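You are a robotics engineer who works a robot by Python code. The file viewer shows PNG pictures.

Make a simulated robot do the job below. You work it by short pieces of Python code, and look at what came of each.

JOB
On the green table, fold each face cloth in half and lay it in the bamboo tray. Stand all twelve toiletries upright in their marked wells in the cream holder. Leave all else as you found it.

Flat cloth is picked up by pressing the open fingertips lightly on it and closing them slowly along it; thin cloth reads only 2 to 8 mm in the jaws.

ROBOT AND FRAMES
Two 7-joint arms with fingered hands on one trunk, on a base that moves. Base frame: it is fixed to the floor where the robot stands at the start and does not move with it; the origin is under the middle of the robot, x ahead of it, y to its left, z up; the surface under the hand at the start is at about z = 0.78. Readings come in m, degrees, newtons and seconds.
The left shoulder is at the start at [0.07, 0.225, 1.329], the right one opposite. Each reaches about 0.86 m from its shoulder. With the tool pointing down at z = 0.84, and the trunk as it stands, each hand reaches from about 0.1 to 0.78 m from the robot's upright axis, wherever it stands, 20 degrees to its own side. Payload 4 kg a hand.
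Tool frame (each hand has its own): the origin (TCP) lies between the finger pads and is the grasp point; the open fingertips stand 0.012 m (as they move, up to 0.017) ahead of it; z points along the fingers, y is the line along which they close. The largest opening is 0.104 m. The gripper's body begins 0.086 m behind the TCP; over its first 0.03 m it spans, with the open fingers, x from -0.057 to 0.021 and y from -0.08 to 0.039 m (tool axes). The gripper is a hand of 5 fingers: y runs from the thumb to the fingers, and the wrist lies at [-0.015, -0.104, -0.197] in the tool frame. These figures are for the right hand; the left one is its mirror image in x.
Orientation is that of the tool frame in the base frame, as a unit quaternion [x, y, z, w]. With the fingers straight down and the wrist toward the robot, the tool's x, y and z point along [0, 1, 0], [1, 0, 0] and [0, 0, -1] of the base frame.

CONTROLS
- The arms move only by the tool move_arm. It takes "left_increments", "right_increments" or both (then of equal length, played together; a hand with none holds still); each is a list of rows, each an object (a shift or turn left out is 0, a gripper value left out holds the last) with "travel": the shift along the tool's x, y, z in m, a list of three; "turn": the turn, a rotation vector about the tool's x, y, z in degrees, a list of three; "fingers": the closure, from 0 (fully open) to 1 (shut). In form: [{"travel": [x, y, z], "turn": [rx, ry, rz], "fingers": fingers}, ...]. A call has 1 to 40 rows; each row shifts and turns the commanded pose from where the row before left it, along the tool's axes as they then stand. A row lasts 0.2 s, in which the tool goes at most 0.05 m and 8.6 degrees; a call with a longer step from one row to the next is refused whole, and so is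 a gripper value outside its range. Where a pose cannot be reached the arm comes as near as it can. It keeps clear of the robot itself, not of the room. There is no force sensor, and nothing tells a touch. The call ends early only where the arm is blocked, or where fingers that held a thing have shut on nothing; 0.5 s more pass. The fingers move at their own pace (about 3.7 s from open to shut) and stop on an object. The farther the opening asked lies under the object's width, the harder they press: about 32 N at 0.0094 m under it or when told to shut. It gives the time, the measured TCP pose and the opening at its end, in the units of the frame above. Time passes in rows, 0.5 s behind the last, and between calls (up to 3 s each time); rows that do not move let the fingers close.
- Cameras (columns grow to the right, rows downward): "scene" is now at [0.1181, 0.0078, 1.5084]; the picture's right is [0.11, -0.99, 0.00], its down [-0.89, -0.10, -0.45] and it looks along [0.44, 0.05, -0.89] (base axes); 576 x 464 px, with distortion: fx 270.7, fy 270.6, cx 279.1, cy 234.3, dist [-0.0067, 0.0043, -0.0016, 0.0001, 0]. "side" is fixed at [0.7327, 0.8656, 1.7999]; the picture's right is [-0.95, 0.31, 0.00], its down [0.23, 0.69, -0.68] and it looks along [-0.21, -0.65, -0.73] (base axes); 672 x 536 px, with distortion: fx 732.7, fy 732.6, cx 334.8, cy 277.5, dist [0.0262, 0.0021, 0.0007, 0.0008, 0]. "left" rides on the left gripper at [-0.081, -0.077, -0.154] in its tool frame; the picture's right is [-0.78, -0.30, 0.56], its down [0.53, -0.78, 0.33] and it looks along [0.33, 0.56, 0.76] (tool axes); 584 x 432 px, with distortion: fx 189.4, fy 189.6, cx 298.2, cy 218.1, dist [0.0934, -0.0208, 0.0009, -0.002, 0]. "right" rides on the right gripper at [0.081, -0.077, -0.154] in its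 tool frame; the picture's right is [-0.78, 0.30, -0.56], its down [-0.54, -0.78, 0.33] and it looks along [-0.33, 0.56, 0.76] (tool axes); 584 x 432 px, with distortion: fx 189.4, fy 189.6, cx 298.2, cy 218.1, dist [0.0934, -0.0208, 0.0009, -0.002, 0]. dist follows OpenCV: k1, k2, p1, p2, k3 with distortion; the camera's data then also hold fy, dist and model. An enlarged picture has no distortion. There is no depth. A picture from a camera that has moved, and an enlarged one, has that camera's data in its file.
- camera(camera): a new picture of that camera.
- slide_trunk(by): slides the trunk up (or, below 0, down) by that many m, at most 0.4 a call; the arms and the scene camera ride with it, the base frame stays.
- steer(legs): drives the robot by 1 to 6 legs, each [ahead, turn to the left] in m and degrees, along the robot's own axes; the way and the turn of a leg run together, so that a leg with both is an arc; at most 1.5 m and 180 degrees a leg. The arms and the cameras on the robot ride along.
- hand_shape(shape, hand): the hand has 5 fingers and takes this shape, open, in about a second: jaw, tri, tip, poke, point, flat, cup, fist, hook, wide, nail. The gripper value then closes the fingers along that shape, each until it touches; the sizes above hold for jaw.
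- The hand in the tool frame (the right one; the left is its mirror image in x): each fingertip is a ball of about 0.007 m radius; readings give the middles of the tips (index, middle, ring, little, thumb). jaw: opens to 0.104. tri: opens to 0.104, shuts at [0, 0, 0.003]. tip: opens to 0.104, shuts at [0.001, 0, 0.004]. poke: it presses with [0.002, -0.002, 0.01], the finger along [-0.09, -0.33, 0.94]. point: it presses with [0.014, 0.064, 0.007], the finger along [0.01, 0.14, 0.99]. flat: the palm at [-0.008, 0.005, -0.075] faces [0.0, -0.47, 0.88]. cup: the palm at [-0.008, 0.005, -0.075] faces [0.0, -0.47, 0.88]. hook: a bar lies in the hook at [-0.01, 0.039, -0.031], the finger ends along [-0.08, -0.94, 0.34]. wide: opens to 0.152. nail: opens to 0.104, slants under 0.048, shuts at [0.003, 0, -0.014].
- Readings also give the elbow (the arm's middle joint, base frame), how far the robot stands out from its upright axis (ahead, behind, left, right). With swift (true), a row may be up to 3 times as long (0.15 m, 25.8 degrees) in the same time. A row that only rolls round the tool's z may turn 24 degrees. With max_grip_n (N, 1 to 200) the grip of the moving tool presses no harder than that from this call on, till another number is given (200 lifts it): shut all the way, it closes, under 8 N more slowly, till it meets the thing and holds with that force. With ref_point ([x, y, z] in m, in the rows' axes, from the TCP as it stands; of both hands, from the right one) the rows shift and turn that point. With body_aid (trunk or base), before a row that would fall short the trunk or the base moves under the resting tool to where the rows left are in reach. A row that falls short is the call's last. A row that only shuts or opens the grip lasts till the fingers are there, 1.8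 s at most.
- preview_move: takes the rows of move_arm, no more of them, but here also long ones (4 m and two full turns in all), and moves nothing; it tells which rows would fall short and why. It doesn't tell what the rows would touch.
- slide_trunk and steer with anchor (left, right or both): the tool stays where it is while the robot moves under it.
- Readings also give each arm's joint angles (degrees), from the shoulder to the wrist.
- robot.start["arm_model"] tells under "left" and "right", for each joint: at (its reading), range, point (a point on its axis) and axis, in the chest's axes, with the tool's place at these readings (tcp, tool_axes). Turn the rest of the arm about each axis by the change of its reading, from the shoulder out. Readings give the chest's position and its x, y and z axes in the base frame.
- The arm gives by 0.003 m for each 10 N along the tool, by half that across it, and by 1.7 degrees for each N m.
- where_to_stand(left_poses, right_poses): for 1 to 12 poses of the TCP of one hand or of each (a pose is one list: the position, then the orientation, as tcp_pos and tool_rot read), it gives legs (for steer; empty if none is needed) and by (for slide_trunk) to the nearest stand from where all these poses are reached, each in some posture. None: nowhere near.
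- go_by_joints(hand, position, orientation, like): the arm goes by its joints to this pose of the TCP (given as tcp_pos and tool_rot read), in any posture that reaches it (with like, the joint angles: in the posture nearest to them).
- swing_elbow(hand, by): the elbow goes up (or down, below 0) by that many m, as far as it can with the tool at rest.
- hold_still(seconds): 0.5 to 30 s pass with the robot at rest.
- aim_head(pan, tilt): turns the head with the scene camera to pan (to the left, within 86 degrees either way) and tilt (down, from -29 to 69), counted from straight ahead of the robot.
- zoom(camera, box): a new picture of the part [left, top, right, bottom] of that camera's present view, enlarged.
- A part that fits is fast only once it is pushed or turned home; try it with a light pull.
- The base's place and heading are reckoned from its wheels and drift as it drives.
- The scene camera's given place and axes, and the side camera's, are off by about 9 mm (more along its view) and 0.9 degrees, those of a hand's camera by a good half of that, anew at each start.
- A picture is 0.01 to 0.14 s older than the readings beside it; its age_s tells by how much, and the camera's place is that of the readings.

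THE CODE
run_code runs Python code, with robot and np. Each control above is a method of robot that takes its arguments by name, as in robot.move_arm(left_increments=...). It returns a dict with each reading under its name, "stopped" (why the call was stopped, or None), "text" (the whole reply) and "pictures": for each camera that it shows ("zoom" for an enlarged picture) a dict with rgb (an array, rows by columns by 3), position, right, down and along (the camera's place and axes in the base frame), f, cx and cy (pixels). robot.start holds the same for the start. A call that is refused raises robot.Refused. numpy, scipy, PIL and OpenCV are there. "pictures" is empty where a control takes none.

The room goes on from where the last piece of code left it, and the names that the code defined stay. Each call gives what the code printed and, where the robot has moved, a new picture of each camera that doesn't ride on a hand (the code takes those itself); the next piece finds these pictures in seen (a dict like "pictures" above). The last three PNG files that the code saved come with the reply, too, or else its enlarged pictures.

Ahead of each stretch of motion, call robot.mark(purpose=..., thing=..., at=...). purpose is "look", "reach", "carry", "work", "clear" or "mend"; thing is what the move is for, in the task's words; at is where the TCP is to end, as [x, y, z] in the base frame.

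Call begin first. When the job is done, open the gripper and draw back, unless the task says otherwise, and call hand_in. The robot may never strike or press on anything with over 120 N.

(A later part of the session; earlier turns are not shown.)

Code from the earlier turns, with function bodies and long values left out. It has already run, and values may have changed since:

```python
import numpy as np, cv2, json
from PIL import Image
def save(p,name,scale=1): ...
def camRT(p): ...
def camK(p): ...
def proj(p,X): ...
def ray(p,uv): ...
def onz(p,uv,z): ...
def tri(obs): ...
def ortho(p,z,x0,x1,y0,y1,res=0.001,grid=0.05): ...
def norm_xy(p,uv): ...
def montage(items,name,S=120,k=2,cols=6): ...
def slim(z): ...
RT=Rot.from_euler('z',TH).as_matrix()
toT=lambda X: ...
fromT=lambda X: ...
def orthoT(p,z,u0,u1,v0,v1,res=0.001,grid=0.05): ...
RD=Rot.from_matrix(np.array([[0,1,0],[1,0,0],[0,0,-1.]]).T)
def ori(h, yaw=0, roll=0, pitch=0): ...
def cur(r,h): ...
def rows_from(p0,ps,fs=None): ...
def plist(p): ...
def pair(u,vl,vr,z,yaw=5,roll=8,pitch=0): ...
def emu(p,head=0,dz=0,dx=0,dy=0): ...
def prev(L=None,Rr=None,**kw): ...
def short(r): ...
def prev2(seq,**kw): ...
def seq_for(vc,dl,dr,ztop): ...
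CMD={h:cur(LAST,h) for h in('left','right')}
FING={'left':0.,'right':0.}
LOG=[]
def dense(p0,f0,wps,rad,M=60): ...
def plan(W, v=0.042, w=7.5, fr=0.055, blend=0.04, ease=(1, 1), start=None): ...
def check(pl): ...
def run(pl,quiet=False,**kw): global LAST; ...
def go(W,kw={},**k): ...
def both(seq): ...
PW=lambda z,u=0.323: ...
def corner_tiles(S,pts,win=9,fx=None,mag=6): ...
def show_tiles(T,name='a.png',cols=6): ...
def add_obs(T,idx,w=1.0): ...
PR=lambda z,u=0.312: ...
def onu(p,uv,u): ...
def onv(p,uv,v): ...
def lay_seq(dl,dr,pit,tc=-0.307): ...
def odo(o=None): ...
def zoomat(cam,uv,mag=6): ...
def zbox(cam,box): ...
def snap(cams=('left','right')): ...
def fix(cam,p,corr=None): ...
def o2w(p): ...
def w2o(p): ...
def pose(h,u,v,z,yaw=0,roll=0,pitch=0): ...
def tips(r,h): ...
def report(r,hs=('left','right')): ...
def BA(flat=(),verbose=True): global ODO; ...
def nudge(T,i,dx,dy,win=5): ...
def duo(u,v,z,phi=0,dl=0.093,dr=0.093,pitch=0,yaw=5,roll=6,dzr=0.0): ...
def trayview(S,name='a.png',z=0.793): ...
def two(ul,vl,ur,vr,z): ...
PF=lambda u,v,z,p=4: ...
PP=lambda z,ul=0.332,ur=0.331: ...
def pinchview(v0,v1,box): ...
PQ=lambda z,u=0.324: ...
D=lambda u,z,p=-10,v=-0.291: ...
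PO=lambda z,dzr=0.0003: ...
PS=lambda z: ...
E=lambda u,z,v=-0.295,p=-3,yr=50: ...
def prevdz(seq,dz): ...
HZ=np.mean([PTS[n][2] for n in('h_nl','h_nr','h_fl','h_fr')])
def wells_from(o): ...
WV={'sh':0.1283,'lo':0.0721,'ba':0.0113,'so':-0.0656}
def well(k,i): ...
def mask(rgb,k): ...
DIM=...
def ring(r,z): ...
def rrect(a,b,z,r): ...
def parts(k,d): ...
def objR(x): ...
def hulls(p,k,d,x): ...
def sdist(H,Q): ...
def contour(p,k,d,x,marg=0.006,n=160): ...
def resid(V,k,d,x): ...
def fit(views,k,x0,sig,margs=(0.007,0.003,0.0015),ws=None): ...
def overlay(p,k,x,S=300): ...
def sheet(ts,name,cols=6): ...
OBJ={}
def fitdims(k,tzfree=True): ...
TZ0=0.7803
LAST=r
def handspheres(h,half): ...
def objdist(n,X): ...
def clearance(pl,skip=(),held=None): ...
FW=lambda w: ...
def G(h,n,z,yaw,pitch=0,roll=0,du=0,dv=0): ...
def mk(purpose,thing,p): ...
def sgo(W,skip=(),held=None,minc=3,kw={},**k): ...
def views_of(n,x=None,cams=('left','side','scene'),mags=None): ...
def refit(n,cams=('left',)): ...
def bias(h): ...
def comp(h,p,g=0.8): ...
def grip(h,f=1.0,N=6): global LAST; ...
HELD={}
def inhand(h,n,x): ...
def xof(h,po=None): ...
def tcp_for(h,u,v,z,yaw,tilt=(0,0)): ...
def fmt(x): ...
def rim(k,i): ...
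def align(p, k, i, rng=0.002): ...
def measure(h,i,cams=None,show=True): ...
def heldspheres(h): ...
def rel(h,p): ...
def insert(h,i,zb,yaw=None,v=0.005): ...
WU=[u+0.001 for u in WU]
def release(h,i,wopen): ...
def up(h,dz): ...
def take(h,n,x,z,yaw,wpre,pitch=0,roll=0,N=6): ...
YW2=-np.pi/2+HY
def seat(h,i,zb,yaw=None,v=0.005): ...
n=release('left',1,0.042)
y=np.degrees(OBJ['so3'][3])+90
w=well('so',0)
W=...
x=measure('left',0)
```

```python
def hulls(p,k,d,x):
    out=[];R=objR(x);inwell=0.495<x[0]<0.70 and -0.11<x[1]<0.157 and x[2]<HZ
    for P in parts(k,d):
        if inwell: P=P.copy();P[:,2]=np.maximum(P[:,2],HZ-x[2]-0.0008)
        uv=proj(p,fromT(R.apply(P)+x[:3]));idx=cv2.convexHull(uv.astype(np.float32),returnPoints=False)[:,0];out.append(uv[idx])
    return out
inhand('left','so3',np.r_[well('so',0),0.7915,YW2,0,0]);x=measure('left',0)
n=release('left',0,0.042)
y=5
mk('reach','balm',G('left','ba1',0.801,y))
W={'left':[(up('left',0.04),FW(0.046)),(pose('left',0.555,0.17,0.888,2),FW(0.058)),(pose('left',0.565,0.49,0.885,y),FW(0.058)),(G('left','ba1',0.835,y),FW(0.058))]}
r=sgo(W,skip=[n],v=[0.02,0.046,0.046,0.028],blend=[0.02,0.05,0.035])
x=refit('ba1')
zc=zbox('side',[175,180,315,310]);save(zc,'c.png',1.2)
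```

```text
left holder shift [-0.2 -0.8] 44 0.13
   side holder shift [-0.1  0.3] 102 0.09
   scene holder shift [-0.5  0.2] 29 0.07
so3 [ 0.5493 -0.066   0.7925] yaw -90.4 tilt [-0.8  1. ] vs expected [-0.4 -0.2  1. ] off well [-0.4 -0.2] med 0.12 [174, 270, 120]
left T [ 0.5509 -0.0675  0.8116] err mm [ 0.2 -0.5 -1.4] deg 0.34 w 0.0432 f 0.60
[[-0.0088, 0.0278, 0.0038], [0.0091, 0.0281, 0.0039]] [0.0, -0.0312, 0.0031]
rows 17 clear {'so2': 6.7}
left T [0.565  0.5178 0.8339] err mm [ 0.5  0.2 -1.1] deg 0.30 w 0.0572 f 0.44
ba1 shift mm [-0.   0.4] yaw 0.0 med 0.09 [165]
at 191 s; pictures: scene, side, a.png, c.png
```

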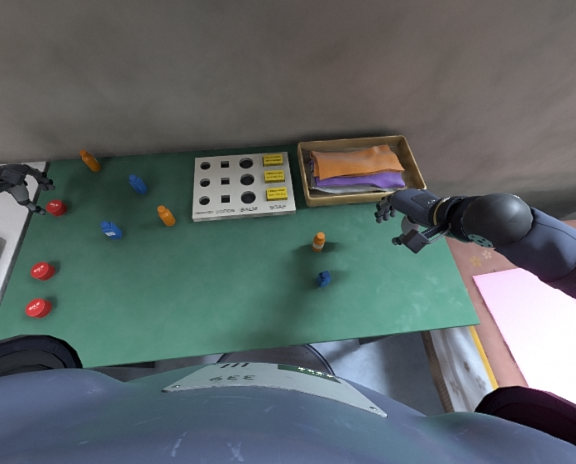

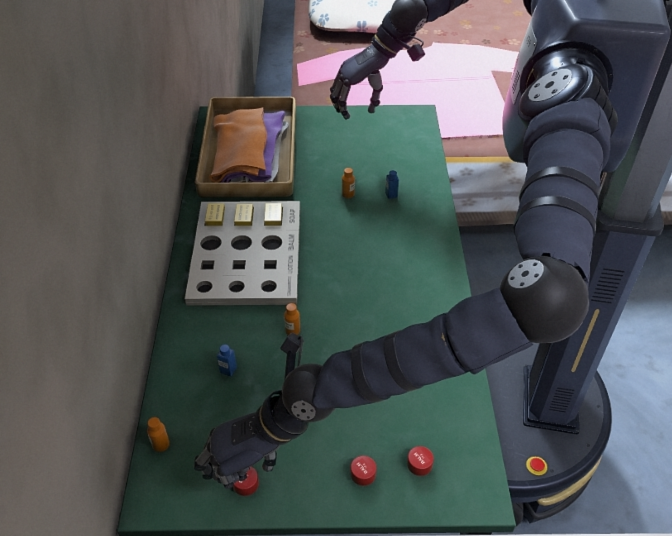

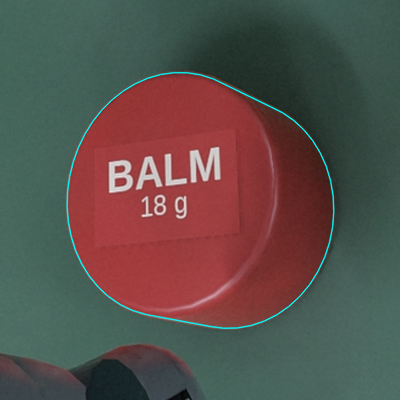

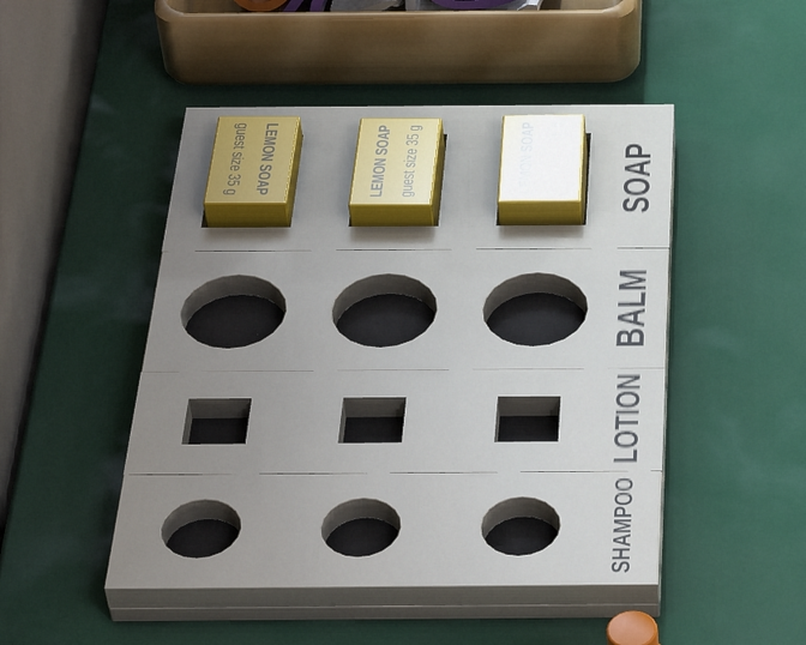

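```python
HO=np.zeros(3)
def well(k,i):
    c=np.array([WU[i]+(0.0003 if k=='so' else 0),WV[k]+(i-1)*0.0002]);m=np.array([0.6,0.023]);d=c-m
    return c+HO[:2]+HO[2]*np.array([-d[1],d[0]])
def holder_update(z=None):
    global HO
    z=z or zbox('side',[175,190,315,315]);p=fix('side',z);A=[];b=[]
    for k in WV:
        for i in(0,2):
            sh,cnt,md=align(p,k,i,0.003)
            if cnt>60: d=well(k,i)-[0.6,0.023];A+=[[1,0,-d[1]],[0,1,d[0]]];b+=list(sh)
    if len(b)>=6: HO=HO+np.linalg.lstsq(np.array(A),np.array(b),rcond=None)[0]
    print('holder',np.round(HO[:2]*1000,1),'deg %.2f'%np.degrees(HO[2]),len(b)//2)
holder_update();holder_update()
x=take('left','ba1',x,0.8012,y,0.051)
w=well('ba',2);yb=x[3]-np.radians(8)
mk('carry','balm',tcp_for('left',*w,0.791,yb))
W={'left':[(tcp_for('left',x[0],x[1]-0.005,0.866,x[3]),None),(tcp_for('left',0.64,0.21,0.866,(x[3]+yb)/2),None),(tcp_for('left',w[0],w[1]+0.008,0.83,yb),None),(tcp_for('left',*w,0.8055,yb),None)]}
r=sgo(W,skip=['ba1'],held=heldspheres('left'),v=[0.026,0.044,0.04,0.014],blend=[0.035,0.05,0.015])
x=measure('left',2)
```

```text
holder [-0.3  0.2] deg -0.04 8
holder [-0.4  0.2] deg -0.05 8
rows 4 clear {}
left T [0.5646 0.5174 0.8005] err mm [ 0.4 -0.5 -1.6] deg 0.30 w 0.0508 f 0.51
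left T [0.5644 0.5174 0.8007] err mm [ 0.3 -0.4 -1.4] deg 0.30 w 0.0312 f 1.00
[[-0.0094, 0.0224, 0.0039], [0.008, 0.0219, 0.0037]] [0.0003, -0.026, 0.0032]
ba1 shift mm [-0.  -0.3] yaw 0.0 med 0.25 [166, 220, 234]
rows 18 clear {}
left T [0.669  0.0103 0.824 ] err mm [ 0.2 -1.1 -1.9] deg 0.21 w 0.0312 f 1.00
   left holder shift [-0.2 -0.3] 31 0.07
   side holder shift [0.1 0. ] 192 0.05
   scene holder shift [ 0.1 -0.4] 198 0.14
ba1 [0.6681 0.012  0.8036] yaw -8.0 tilt [ 1.9 -0.1] vs expected [-1.   1.4  0. ] off well [-0.8  0.4] med 0.14 [230, 217, 164]
at 198 s; pictures: scene, side, a.png
```

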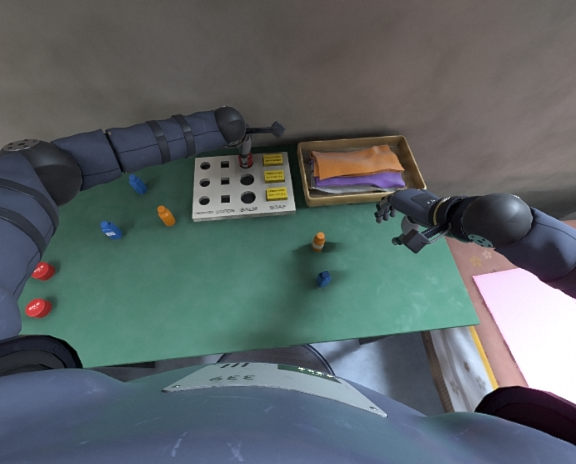

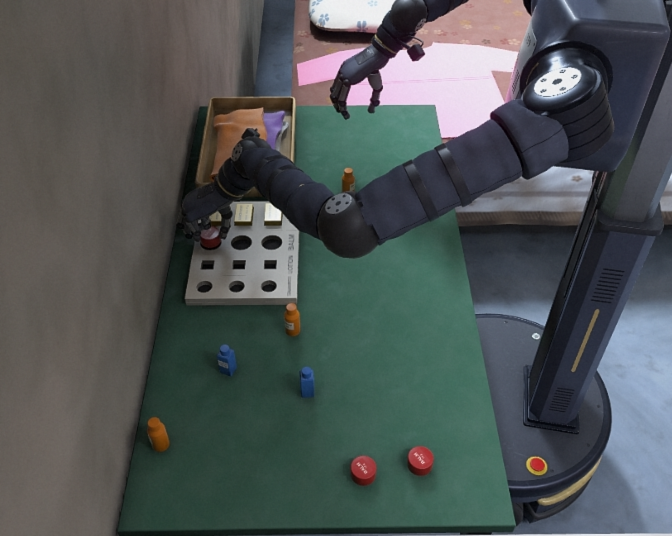

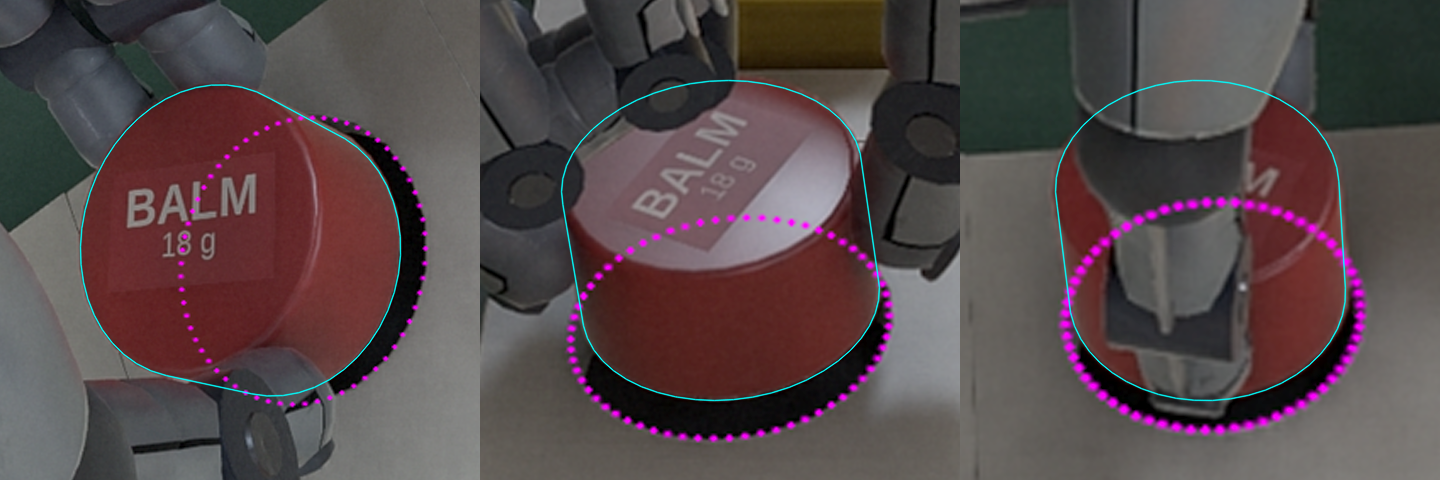

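```python
seat('left',2,0.7916)
n=release('left',2,0.046)
y=8
mk('reach','balm',G('left','ba2',0.801,y))
W={'left':[(up('left',0.04),FW(0.05)),(pose('left',0.57,0.19,0.886,2),FW(0.058)),(pose('left',0.395,0.485,0.882,y),FW(0.058)),(G('left','ba2',0.835,y),FW(0.058))]}
r=sgo(W,skip=[n],v=[0.02,0.046,0.046,0.028],blend=[0.02,0.05,0.035])
x=refit('ba2');holder_update()
```

```text
left T [0.6695 0.0111 0.8115] err mm [ 0.  -0.6 -2.4] deg 0.06 w 0.0304 f 1.00
   left holder shift [-0.  -0.3] 17 0.1
   side holder shift [-0.   0.2] 190 0.08
   scene holder shift [ 0.1 -0.2] 187 0.12
ba1 [0.6686 0.0111 0.7912] yaw -8.0 tilt [-1.6 -0.6] vs expected [ 0.  -1.   0.1] off well [-0.2 -0.5] med 0.19 [225, 151, 126]
give -0.5 mm in
left T [0.6699 0.0114 0.8122] err mm [ 0.4 -0.3 -1.7] deg 0.06 w 0.0456 f 0.56
[[-0.0084, 0.0313, 0.005], [0.0088, 0.031, 0.0048]] [-0.0002, -0.0308, 0.0035]
rows 17 clear {}
left T [0.3866 0.503  0.8343] err mm [ 0.3 -0.2 -0.7] deg 0.11 w 0.0568 f 0.44
ba2 shift mm [0.2 0.3] yaw 0.0 med 0.10 [160]
holder [-0.4  0.2] deg -0.06 8
at 205 s; pictures: scene, side, b.png, a.png
```

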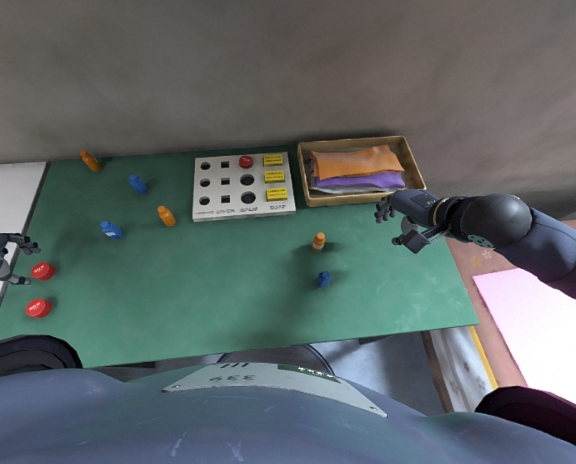

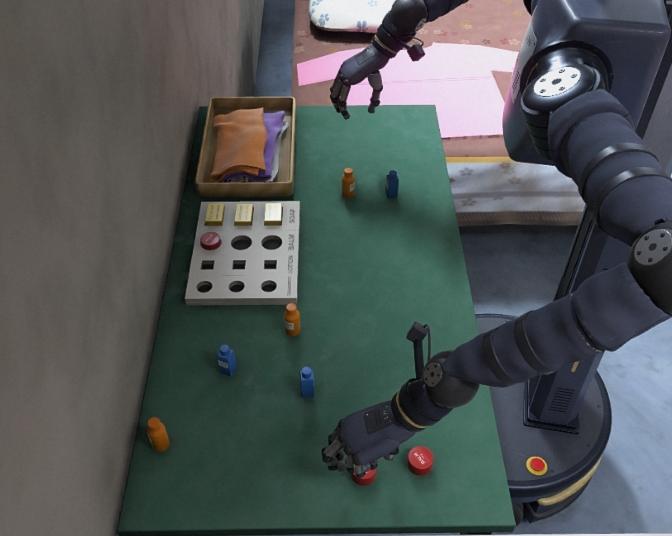

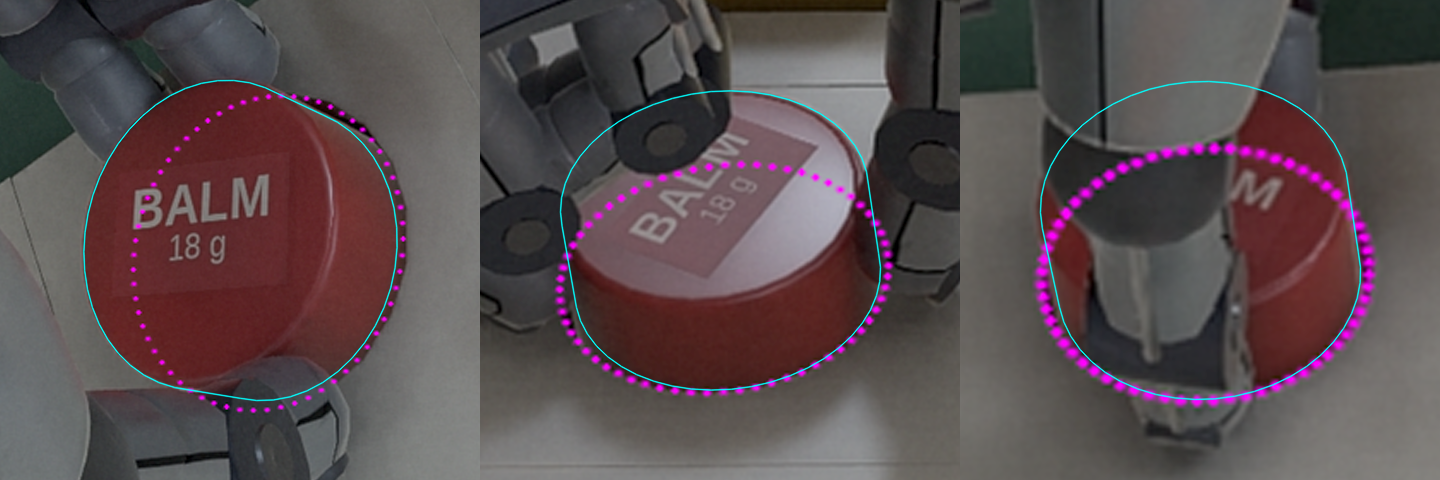

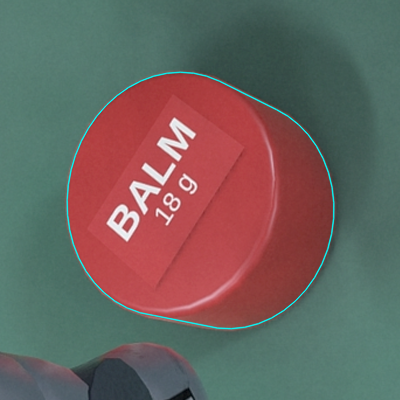

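```python
print(x,y,FING,HELD if 'HELD' in globals() else None)
print(OBJ)
print(DIM)
import inspect
save(robot.camera(camera='scene')['pictures']['scene'],'a.png',2)
save(robot.camera(camera='left')['pictures']['left'],'b.png',2)
save(robot.camera(camera='side')['pictures']['side'],'c.png',2)
```

```text
[ 3.86558193e-01  5.03524192e-01  7.80300000e-01 -4.67596454e-18
  0.00000000e+00  0.00000000e+00] 8 {'left': np.float64(0.4423076923076923), 'right': np.float64(0.6)} {}
{'sh1': array([ 7.03090625e-01,  4.48187937e-01,  7.80300000e-01, -2.95604334e-17,
        0.00000000e+00,  0.00000000e+00]), 'sh2': array([5.01776231e-01, 2.20346748e-01, 7.80300000e-01, 2.67252421e-17,
       0.00000000e+00, 0.00000000e+00]), 'sh3': array([ 3.93587512e-01, -1.53361064e-01,  7.80300000e-01, -9.81931839e-17,
        0.00000000e+00,  0.00000000e+00]), 'lo1': array([0.6097431 , 0.3056746 , 0.7803    , 1.16542989, 0.        ,
       0.        ]), 'lo2': array([0.47373836, 0.35227391, 0.7803    , 1.67094485, 0.        ,
       0.        ]), 'lo3': array([ 0.30171148, -0.14995012,  0.7803    ,  0.22358424,  0.        ,
        0.        ]), 'ba1': array([ 0.66883929,  0.01163938,  0.7865    , -0.13999955,  0.        ,
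        0.        ]), 'ba2': array([ 3.86373992e-01,  5.03217990e-01,  7.80300000e-01, -4.67596454e-18,
        0.00000000e+00,  0.00000000e+00]), 'ba3': array([ 2.98659276e-01,  4.87594768e-01,  7.80300000e-01, -5.19978640e-19,
        0.00000000e+00,  0.00000000e+00]), 'so1': array([ 0.6695    , -0.0654    ,  0.7865    ,  1.58703927,  0.        ,
        0.        ]), 'so2': array([ 0.6096    , -0.0656    ,  0.7865    , -1.56306525,  0.        ,
        0.        ]), 'so3': array([ 0.5497    , -0.0658    ,  0.7865    , -1.57817087,  0.        ,
        0.        ])}
{'sh': array([0.01289592, 0.04564415, 0.0513528 , 0.00863281, 0.06573082]), 'lo': array([0.01092412, 0.04881533, 0.00802094, 0.06130119]), 'ba': array([0.01914757, 0.02197667]), 'so': array([0.02699449, 0.01689893, 0.02144637])}
at 205 s; pictures: a.png, b.png, c.png
```

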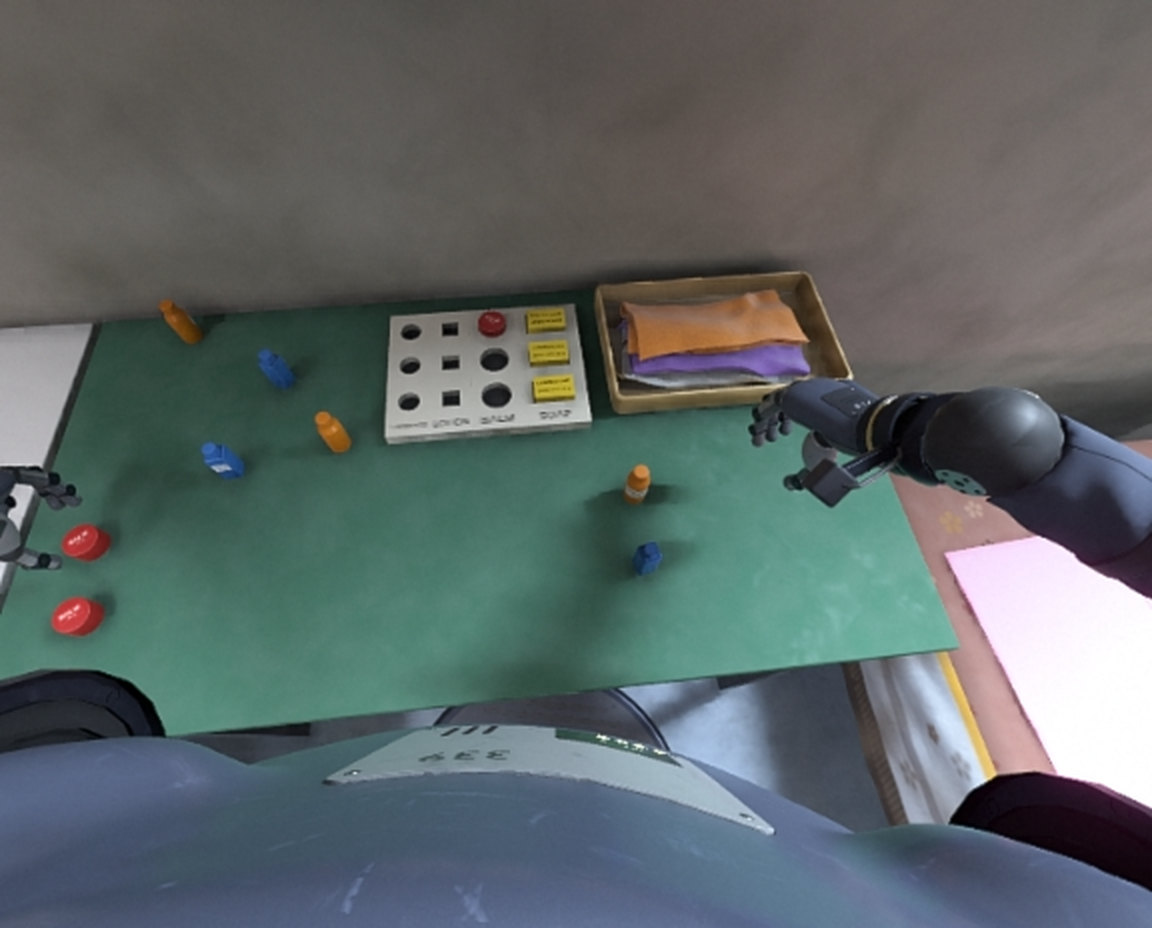

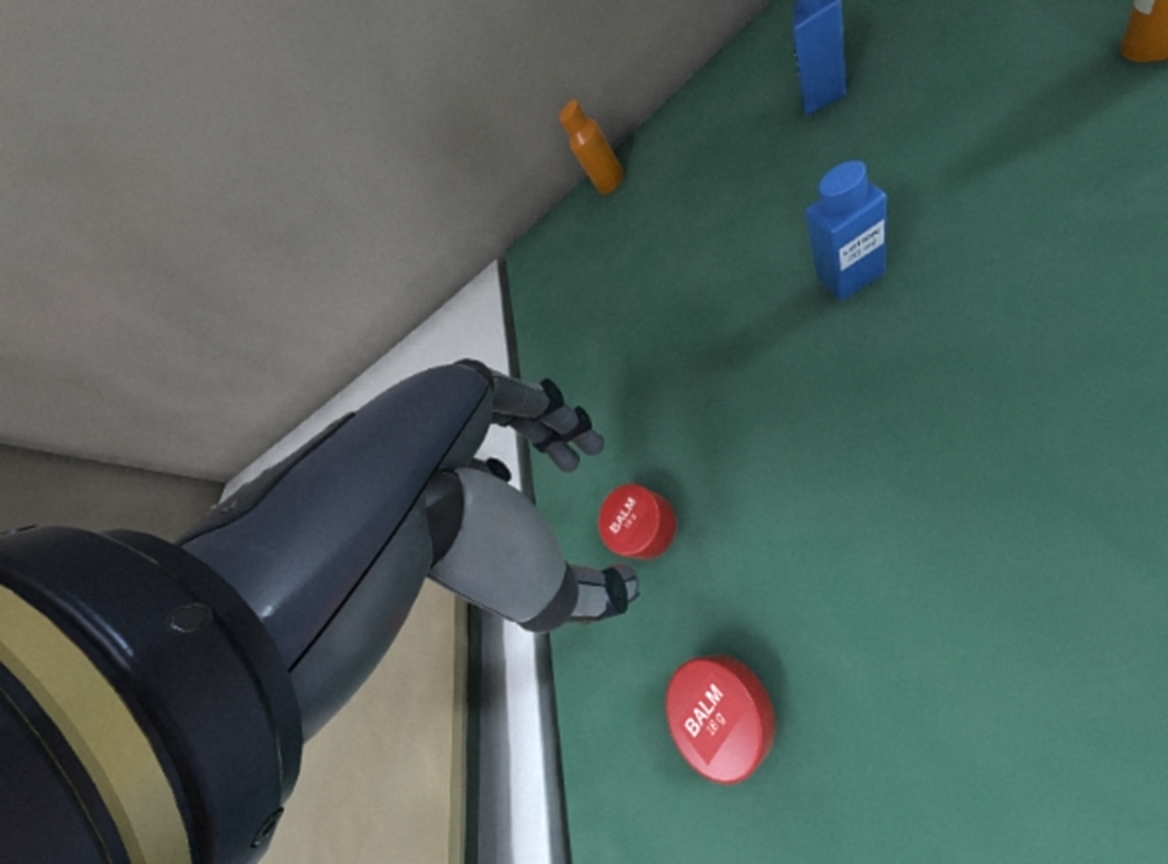

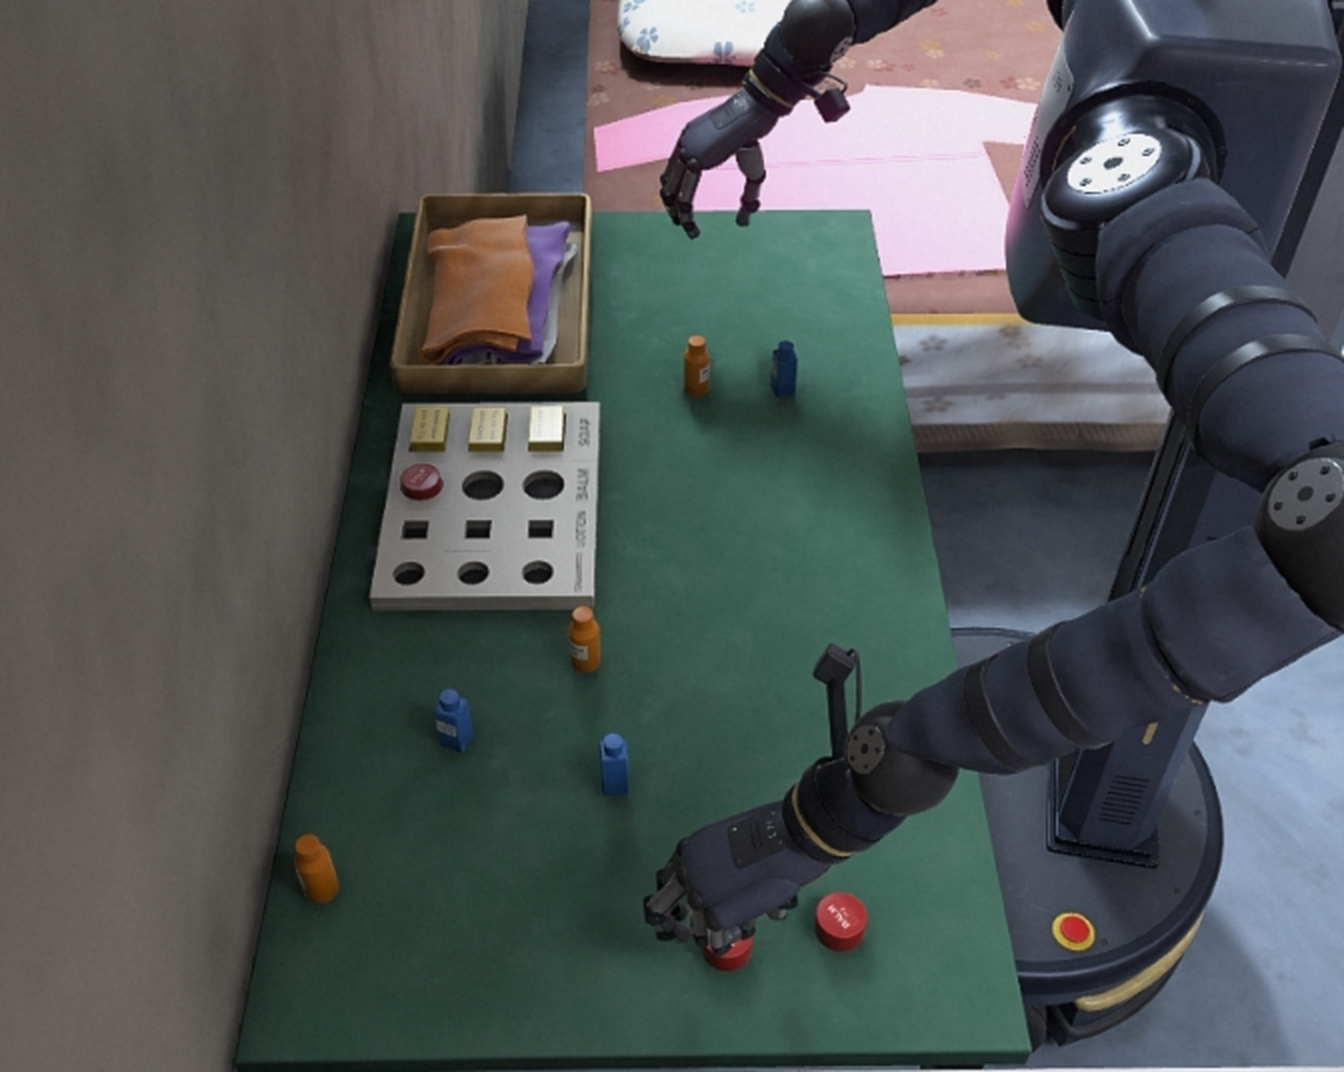

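```python
mk('reach','balm',G('left','ba2',0.801,y))
x=take('left','ba2',x,0.8012,y,0.051)
w=well('ba',1);yb=x[3]-np.radians(8); mk('carry','balm',tcp_for('left',*w,0.791,yb))
W={'left':[(tcp_for('left',x[0],x[1]-0.005,0.866,x[3]),None),(tcp_for('left',0.56,0.19,0.868,(x[3]+yb)/2),None),(tcp_for('left',w[0],w[1]+0.008,0.83,yb),None),(tcp_for('left',*w,0.8055,yb),None)]}
sgo(W,skip=['ba2'],held=heldspheres('left'),v=[0.026,0.044,0.04,0.014],blend=[0.035,0.05,0.015]); x=measure('left',1)
```

```text
rows 4 clear {}
left T [0.3868 0.5037 0.8006] err mm [ 0.4  0.  -1.2] deg 0.02 w 0.0512 f 0.51
left T [0.3868 0.5037 0.8008] err mm [ 0.4  0.  -1. ] deg 0.02 w 0.0312 f 1.00
[[-0.0088, 0.0216, 0.0037], [0.0088, 0.0218, 0.0036]] [-0.0001, -0.0251, 0.0029]
ba2 shift mm [ 1.2 -0.3] yaw 0.0 med 0.21 [161, 61, 307]
rows 18 clear {'ba1': 14.5}
left T [0.4538 0.3797 0.8859] err mm [-157.8  366.    59.9] deg 6.55 w 0.0136 f 1.00
STOPPED stopped in row 7 (left hand): the held thing left the tool; the commanded pose is now the measured one
time: 209.5
left_tcp_pos: [0.5453, 0.2306, 0.8859]
left_tool_rot: [0.768, 0.64, 0.0, -0.004]
left_gripper_width: 0.0136
left_shape: tri
left_fingertips: [[-0.0085, 0.0132, 0.0047], [0.0095, 0.0136, 0.0041], [0.0251, -0.0073, -0.0556], [0.0359, -0.0088, -0.0621], [0.0, -0.0151, 0.0028]]
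left_joint angles: [50.6, 101.0, -87.4, 125.6, 28.6, -39.2, 78.4]
left_elbow: [0.293, 0.47, 1.259]
right_tcp_pos: [0.2711, -0.3867, 0.8987]
right_tool_rot: [0.717, 0.697, -0.002, -0.002]
right_gripper_width: 0.0408
right_shape: jaw
right_fingertips: [[0.0056, 0.0276, 0.0034], [-0.0105, 0.0281, 0.0042], [-0.0273, 0.029, -0.0003], [-0.0423, 0.0311, -0.0126], [-0.0003, -0.0283, 0.0034]]
right_joint angles: [27.9, 66.7, -49.9, 131.5, 41.1, -58.5, 36.1]
right_elbow: [-0.114, -0.531, 1.109]
left joints allow a turn about the tool's z of: [20.0, -120.0]
trunk travel left (down, up): [-0.725, 0.215]
robot x, y, heading: [0.0, 0.0027, -28.0]
stands out: [0.49, 0.27, 0.62, 0.6]
chest position: [0.0009, -0.0008, 1.2301]
chest axes: [[0.8824, -0.4705, -0.001], [0.4705, 0.8824, 0.0003], [0.0008, -0.0008, 1.0]]
head pan, tilt: [6.4, 63.4]
stopped in row 7 (left hand): the held thing left the tool; the commanded pose is now the measured one
Traceback (most recent call last):
  File "code90", line 5, in <module>
    sgo(W,skip=['ba2'],held=heldspheres('left'),v=[0.026,0.044,0.04,0.014],blend=[0.035,0.05,0.015]); x=measure('left',1)
    ~~~^^^^^^^^^^^^^^^^^^^^^^^^^^^^^^^^^^^^^^^^^^^^^^^^^^^^^^^^^^^^^^^^^^^^^^^^^^^^^^^^^^^^^^^^^^^^^
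  File "code76", line 11, in sgo
    return run(pl,**kw)
  File "code13", line 68, in run
    raise RuntimeError('stopped')
RuntimeError: stopped
at 209 s; pictures: scene, side, a.png
```

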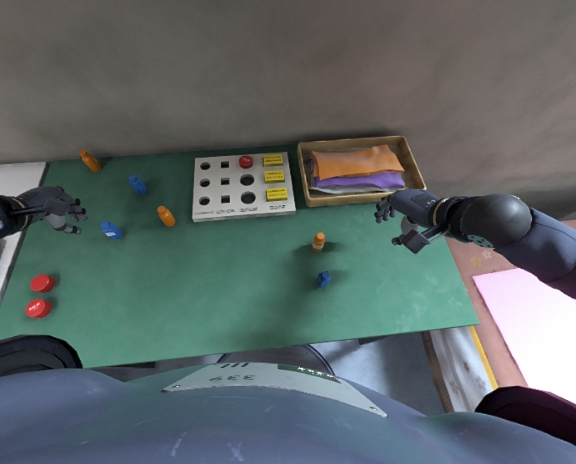

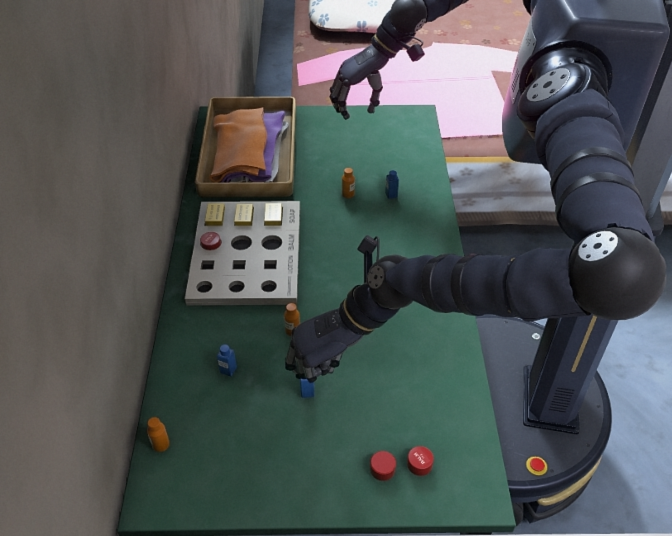

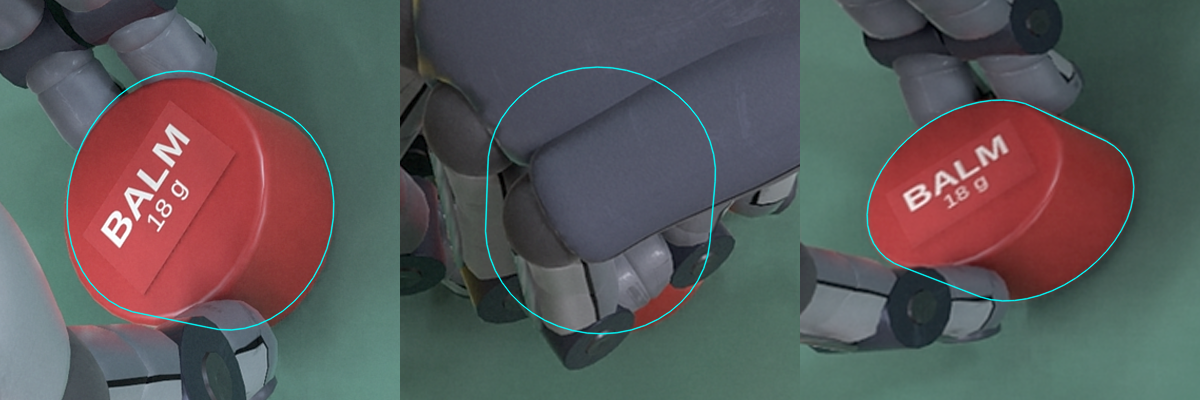

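```python
save(zbox('side',[350,425,450,500]),'a.png',1.3)
save(zbox('scene',[5,255,85,335]),'b.png',1.3)
save(robot.camera(camera='left')['pictures']['left'],'c.png',2)
print(FING,CMD)
```

```text
{'left': np.float64(1.0), 'right': np.float64(0.6)} {'left': (array([0.5453, 0.2306, 0.8859]), Rotation.from_matrix(array([[ 0.18034099,  0.98359081, -0.00512287],
                            [ 0.98359081, -0.18030897,  0.00614744],
                            [ 0.00512287, -0.00614744, -0.99996798]]))), 'right': (array([ 0.27062445, -0.3855938 ,  0.9       ]), Rotation.from_matrix(array([[ 0.03322527,  0.99944789,  0.        ],
                            [ 0.99944789, -0.03322527,  0.        ],
                            [ 0.        ,  0.        , -1.        ]])))}
at 210 s; pictures: a.png, b.png, c.png
```

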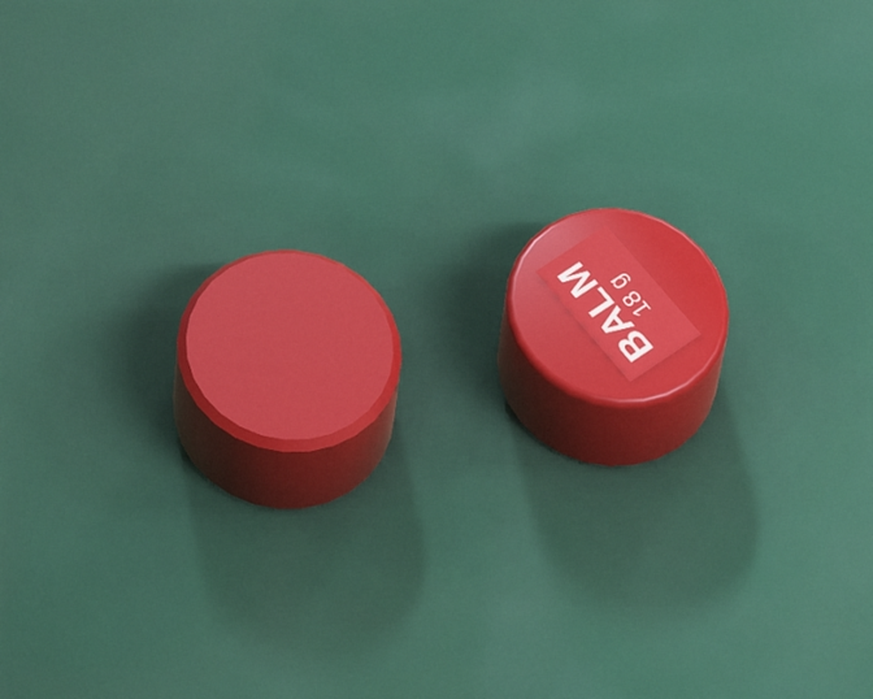

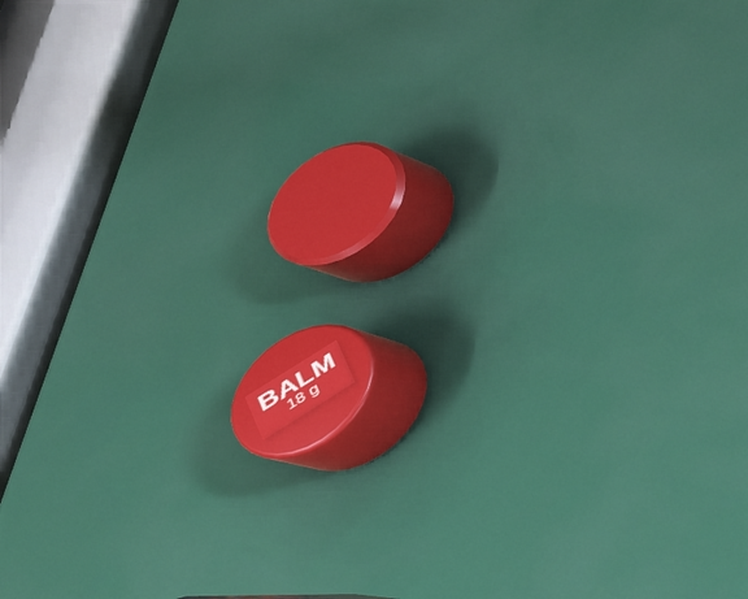

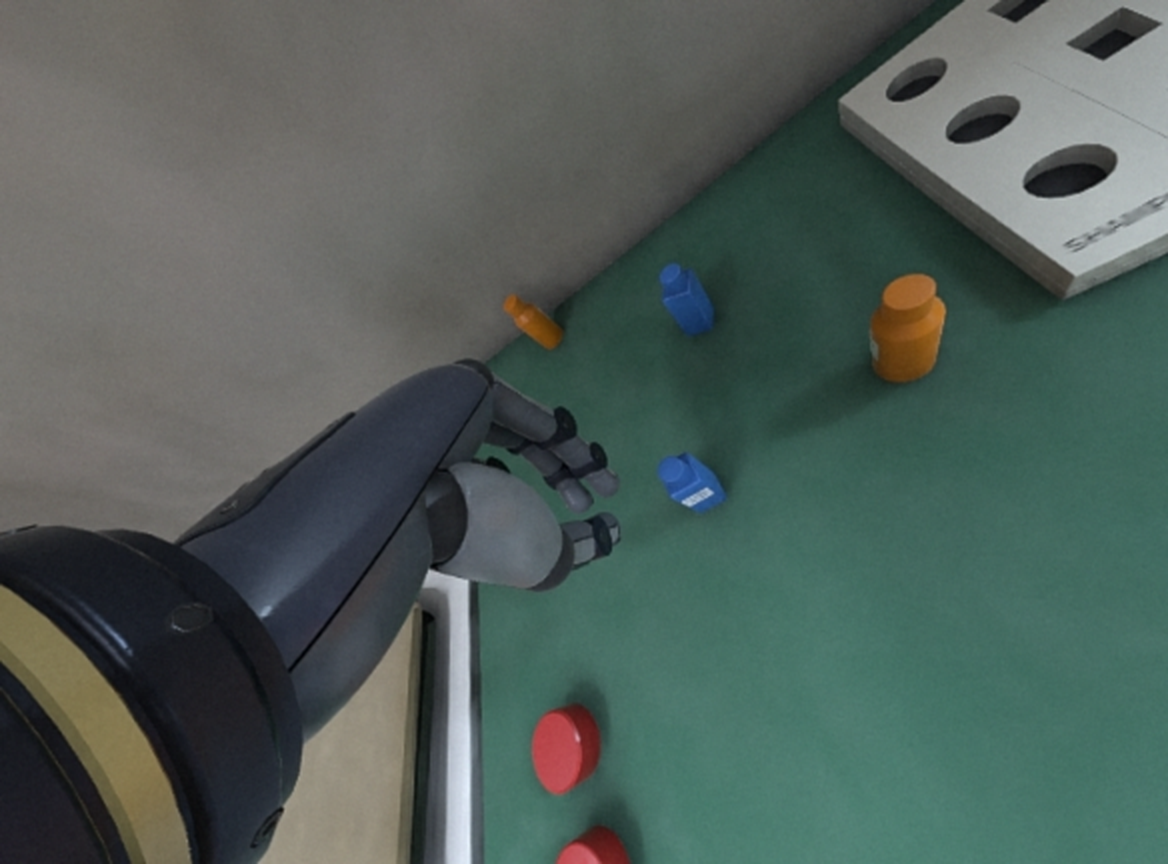

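```python
HELD.pop('left',None)
print([(round(l['time'],1),l['left_gripper_width']) for l in LOG[-10:]])
S=snap(('side','scene','left'))
def onplane(cam,uv,z):
    p=fix(cam,S[cam])
    from scipy.optimize import least_squares
    s=least_squares(lambda a:proj(p,fromT([a[0],a[1],z]))[0]-uv,[0.35,0.48]);return s.x
print(onplane('side',[383,465],0.791),onplane('side',[420.5,461],0.791))
a=onplane('side',[383,466],0.791);OBJ['ba2']=np.r_[a,TZ0,0,0,0]
OBJ['ba2']=refit('ba2',('left','side','scene'));Image.open('a.png').save('b.png')
OBJ['ba3']=refit('ba3',('side','scene'))
print(OBJ['ba2'],OBJ['ba3'],np.linalg.norm(OBJ['ba2'][:2]-OBJ['ba3'][:2]))
print(robot.start['arm_model'])
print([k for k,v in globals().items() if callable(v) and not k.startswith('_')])
```

```text
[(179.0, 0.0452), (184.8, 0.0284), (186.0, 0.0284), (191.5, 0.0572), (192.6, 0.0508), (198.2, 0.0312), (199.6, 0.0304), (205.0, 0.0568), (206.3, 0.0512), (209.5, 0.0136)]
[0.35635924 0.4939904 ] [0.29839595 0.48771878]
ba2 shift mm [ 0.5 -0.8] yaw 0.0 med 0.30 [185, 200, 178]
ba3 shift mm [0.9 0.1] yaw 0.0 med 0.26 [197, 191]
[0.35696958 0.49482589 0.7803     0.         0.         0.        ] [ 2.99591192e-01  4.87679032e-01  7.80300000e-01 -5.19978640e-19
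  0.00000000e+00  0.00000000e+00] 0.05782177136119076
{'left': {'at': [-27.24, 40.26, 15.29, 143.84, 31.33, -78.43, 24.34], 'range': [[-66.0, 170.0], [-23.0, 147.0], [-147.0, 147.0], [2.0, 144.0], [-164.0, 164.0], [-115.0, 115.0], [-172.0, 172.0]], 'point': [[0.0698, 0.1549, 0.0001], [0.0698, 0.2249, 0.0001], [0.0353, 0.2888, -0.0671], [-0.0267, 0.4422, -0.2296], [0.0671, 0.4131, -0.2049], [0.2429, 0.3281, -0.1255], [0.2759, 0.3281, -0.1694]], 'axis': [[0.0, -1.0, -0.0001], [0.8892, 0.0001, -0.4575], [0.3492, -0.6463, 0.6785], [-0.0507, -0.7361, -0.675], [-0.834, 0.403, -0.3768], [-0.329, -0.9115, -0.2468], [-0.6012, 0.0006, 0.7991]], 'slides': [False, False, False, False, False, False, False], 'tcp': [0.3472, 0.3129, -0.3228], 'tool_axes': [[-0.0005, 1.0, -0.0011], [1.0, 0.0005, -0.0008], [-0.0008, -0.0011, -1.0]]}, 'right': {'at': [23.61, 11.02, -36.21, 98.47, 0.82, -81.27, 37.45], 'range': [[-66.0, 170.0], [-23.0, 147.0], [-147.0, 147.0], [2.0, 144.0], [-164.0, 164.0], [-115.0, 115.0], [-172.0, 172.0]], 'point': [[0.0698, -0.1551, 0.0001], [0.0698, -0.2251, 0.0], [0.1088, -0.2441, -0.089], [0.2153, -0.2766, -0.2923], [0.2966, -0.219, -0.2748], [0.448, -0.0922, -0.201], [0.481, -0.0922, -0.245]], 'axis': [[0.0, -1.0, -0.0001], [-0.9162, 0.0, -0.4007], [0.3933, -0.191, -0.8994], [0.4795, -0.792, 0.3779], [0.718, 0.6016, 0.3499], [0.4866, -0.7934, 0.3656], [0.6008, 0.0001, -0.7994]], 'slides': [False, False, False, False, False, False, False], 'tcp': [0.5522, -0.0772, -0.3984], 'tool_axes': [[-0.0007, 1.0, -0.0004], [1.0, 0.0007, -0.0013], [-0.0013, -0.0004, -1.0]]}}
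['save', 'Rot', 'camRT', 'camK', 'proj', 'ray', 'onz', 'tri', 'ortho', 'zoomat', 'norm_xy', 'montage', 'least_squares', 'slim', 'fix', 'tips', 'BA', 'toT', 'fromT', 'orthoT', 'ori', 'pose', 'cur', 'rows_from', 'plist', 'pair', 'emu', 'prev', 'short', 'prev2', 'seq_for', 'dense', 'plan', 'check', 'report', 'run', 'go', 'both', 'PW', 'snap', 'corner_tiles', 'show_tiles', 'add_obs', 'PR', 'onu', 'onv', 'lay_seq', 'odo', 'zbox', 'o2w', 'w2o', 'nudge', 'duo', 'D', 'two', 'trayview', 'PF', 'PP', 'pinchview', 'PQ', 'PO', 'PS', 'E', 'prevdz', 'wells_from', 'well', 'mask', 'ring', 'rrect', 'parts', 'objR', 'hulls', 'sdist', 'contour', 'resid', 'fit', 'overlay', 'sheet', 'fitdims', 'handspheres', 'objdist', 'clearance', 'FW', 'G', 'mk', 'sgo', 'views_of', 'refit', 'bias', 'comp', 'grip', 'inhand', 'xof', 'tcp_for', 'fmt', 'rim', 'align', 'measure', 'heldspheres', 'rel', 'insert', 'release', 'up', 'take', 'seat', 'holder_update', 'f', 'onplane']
at 210 s; pictures: b.png, a.png
```

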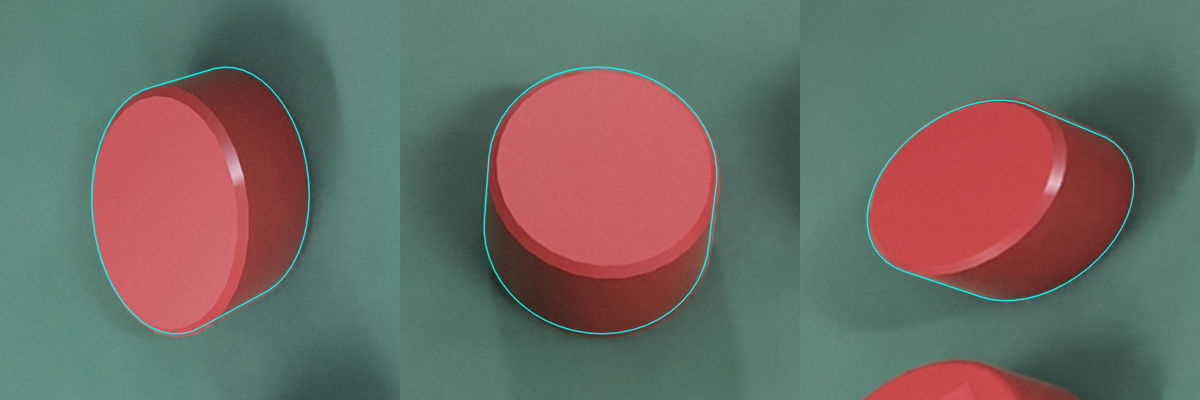

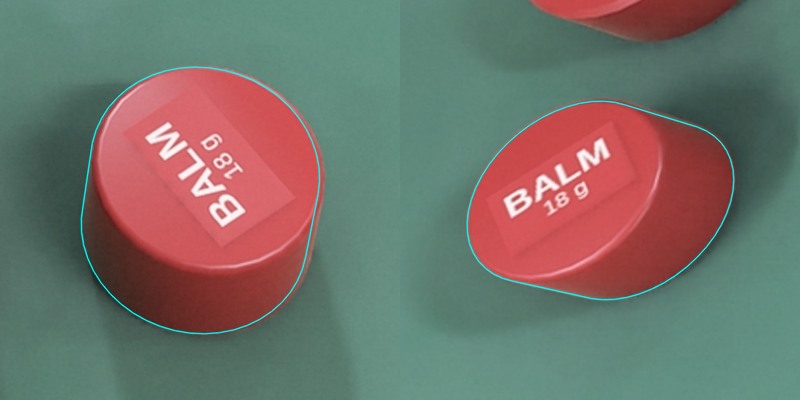

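```python
print({k:v for k,v in LAST.items() if k not in('text','pictures')})
print(RD.as_matrix(),RT)
```

```text
{'stopped': 'stopped in row 7 (left hand): the held thing left the tool; the commanded pose is now the measured one', 'time': 209.5, 'left_tcp_pos': [0.5453, 0.2306, 0.8859], 'left_tool_rot': [0.768, 0.64, 0.0, -0.004], 'left_gripper_width': 0.0136, 'left_shape': 'tri', 'left_fingertips': [[-0.0085, 0.0132, 0.0047], [0.0095, 0.0136, 0.0041], [0.0251, -0.0073, -0.0556], [0.0359, -0.0088, -0.0621], [0.0, -0.0151, 0.0028]], 'left_joint angles': [50.6, 101.0, -87.4, 125.6, 28.6, -39.2, 78.4], 'left_elbow': [0.293, 0.47, 1.259], 'right_tcp_pos': [0.2711, -0.3867, 0.8987], 'right_tool_rot': [0.717, 0.697, -0.002, -0.002], 'right_gripper_width': 0.0408, 'right_shape': 'jaw', 'right_fingertips': [[0.0056, 0.0276, 0.0034], [-0.0105, 0.0281, 0.0042], [-0.0273, 0.029, -0.0003], [-0.0423, 0.0311, -0.0126], [-0.0003, -0.0283, 0.0034]], 'right_joint angles': [27.9, 66.7, -49.9, 131.5, 41.1, -58.5, 36.1], 'right_elbow': [-0.114, -0.531, 1.109], "left joints allow a turn about the tool's z of": [20.0, -120.0], 'trunk travel left (down, up)': [-0.725, 0.215], 'robot x, y, heading': [0.0, 0.0027, -28.0], 'stands out': [0.49, 0.27, 0.62, 0.6], 'chest position': [0.0009, -0.0008, 1.2301], 'chest axes': [[0.8824, -0.4705, -0.001], [0.4705, 0.8824, 0.0003], [0.0008, -0.0008, 1.0]], 'head pan, tilt': [6.4, 63.4], 'stopped in row 7 (left hand)': 'the held thing left the tool; the commanded pose is now the measured one'}
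[[ 0.  1.  0.]
 [ 1.  0.  0.]
 [ 0.  0. -1.]] [[ 0.95385196  0.30027728  0.        ]
 [-0.30027728  0.95385196 -0.        ]
 [-0.          0.          1.        ]]
at 210 s; pictures: none, as the robot has not moved
```

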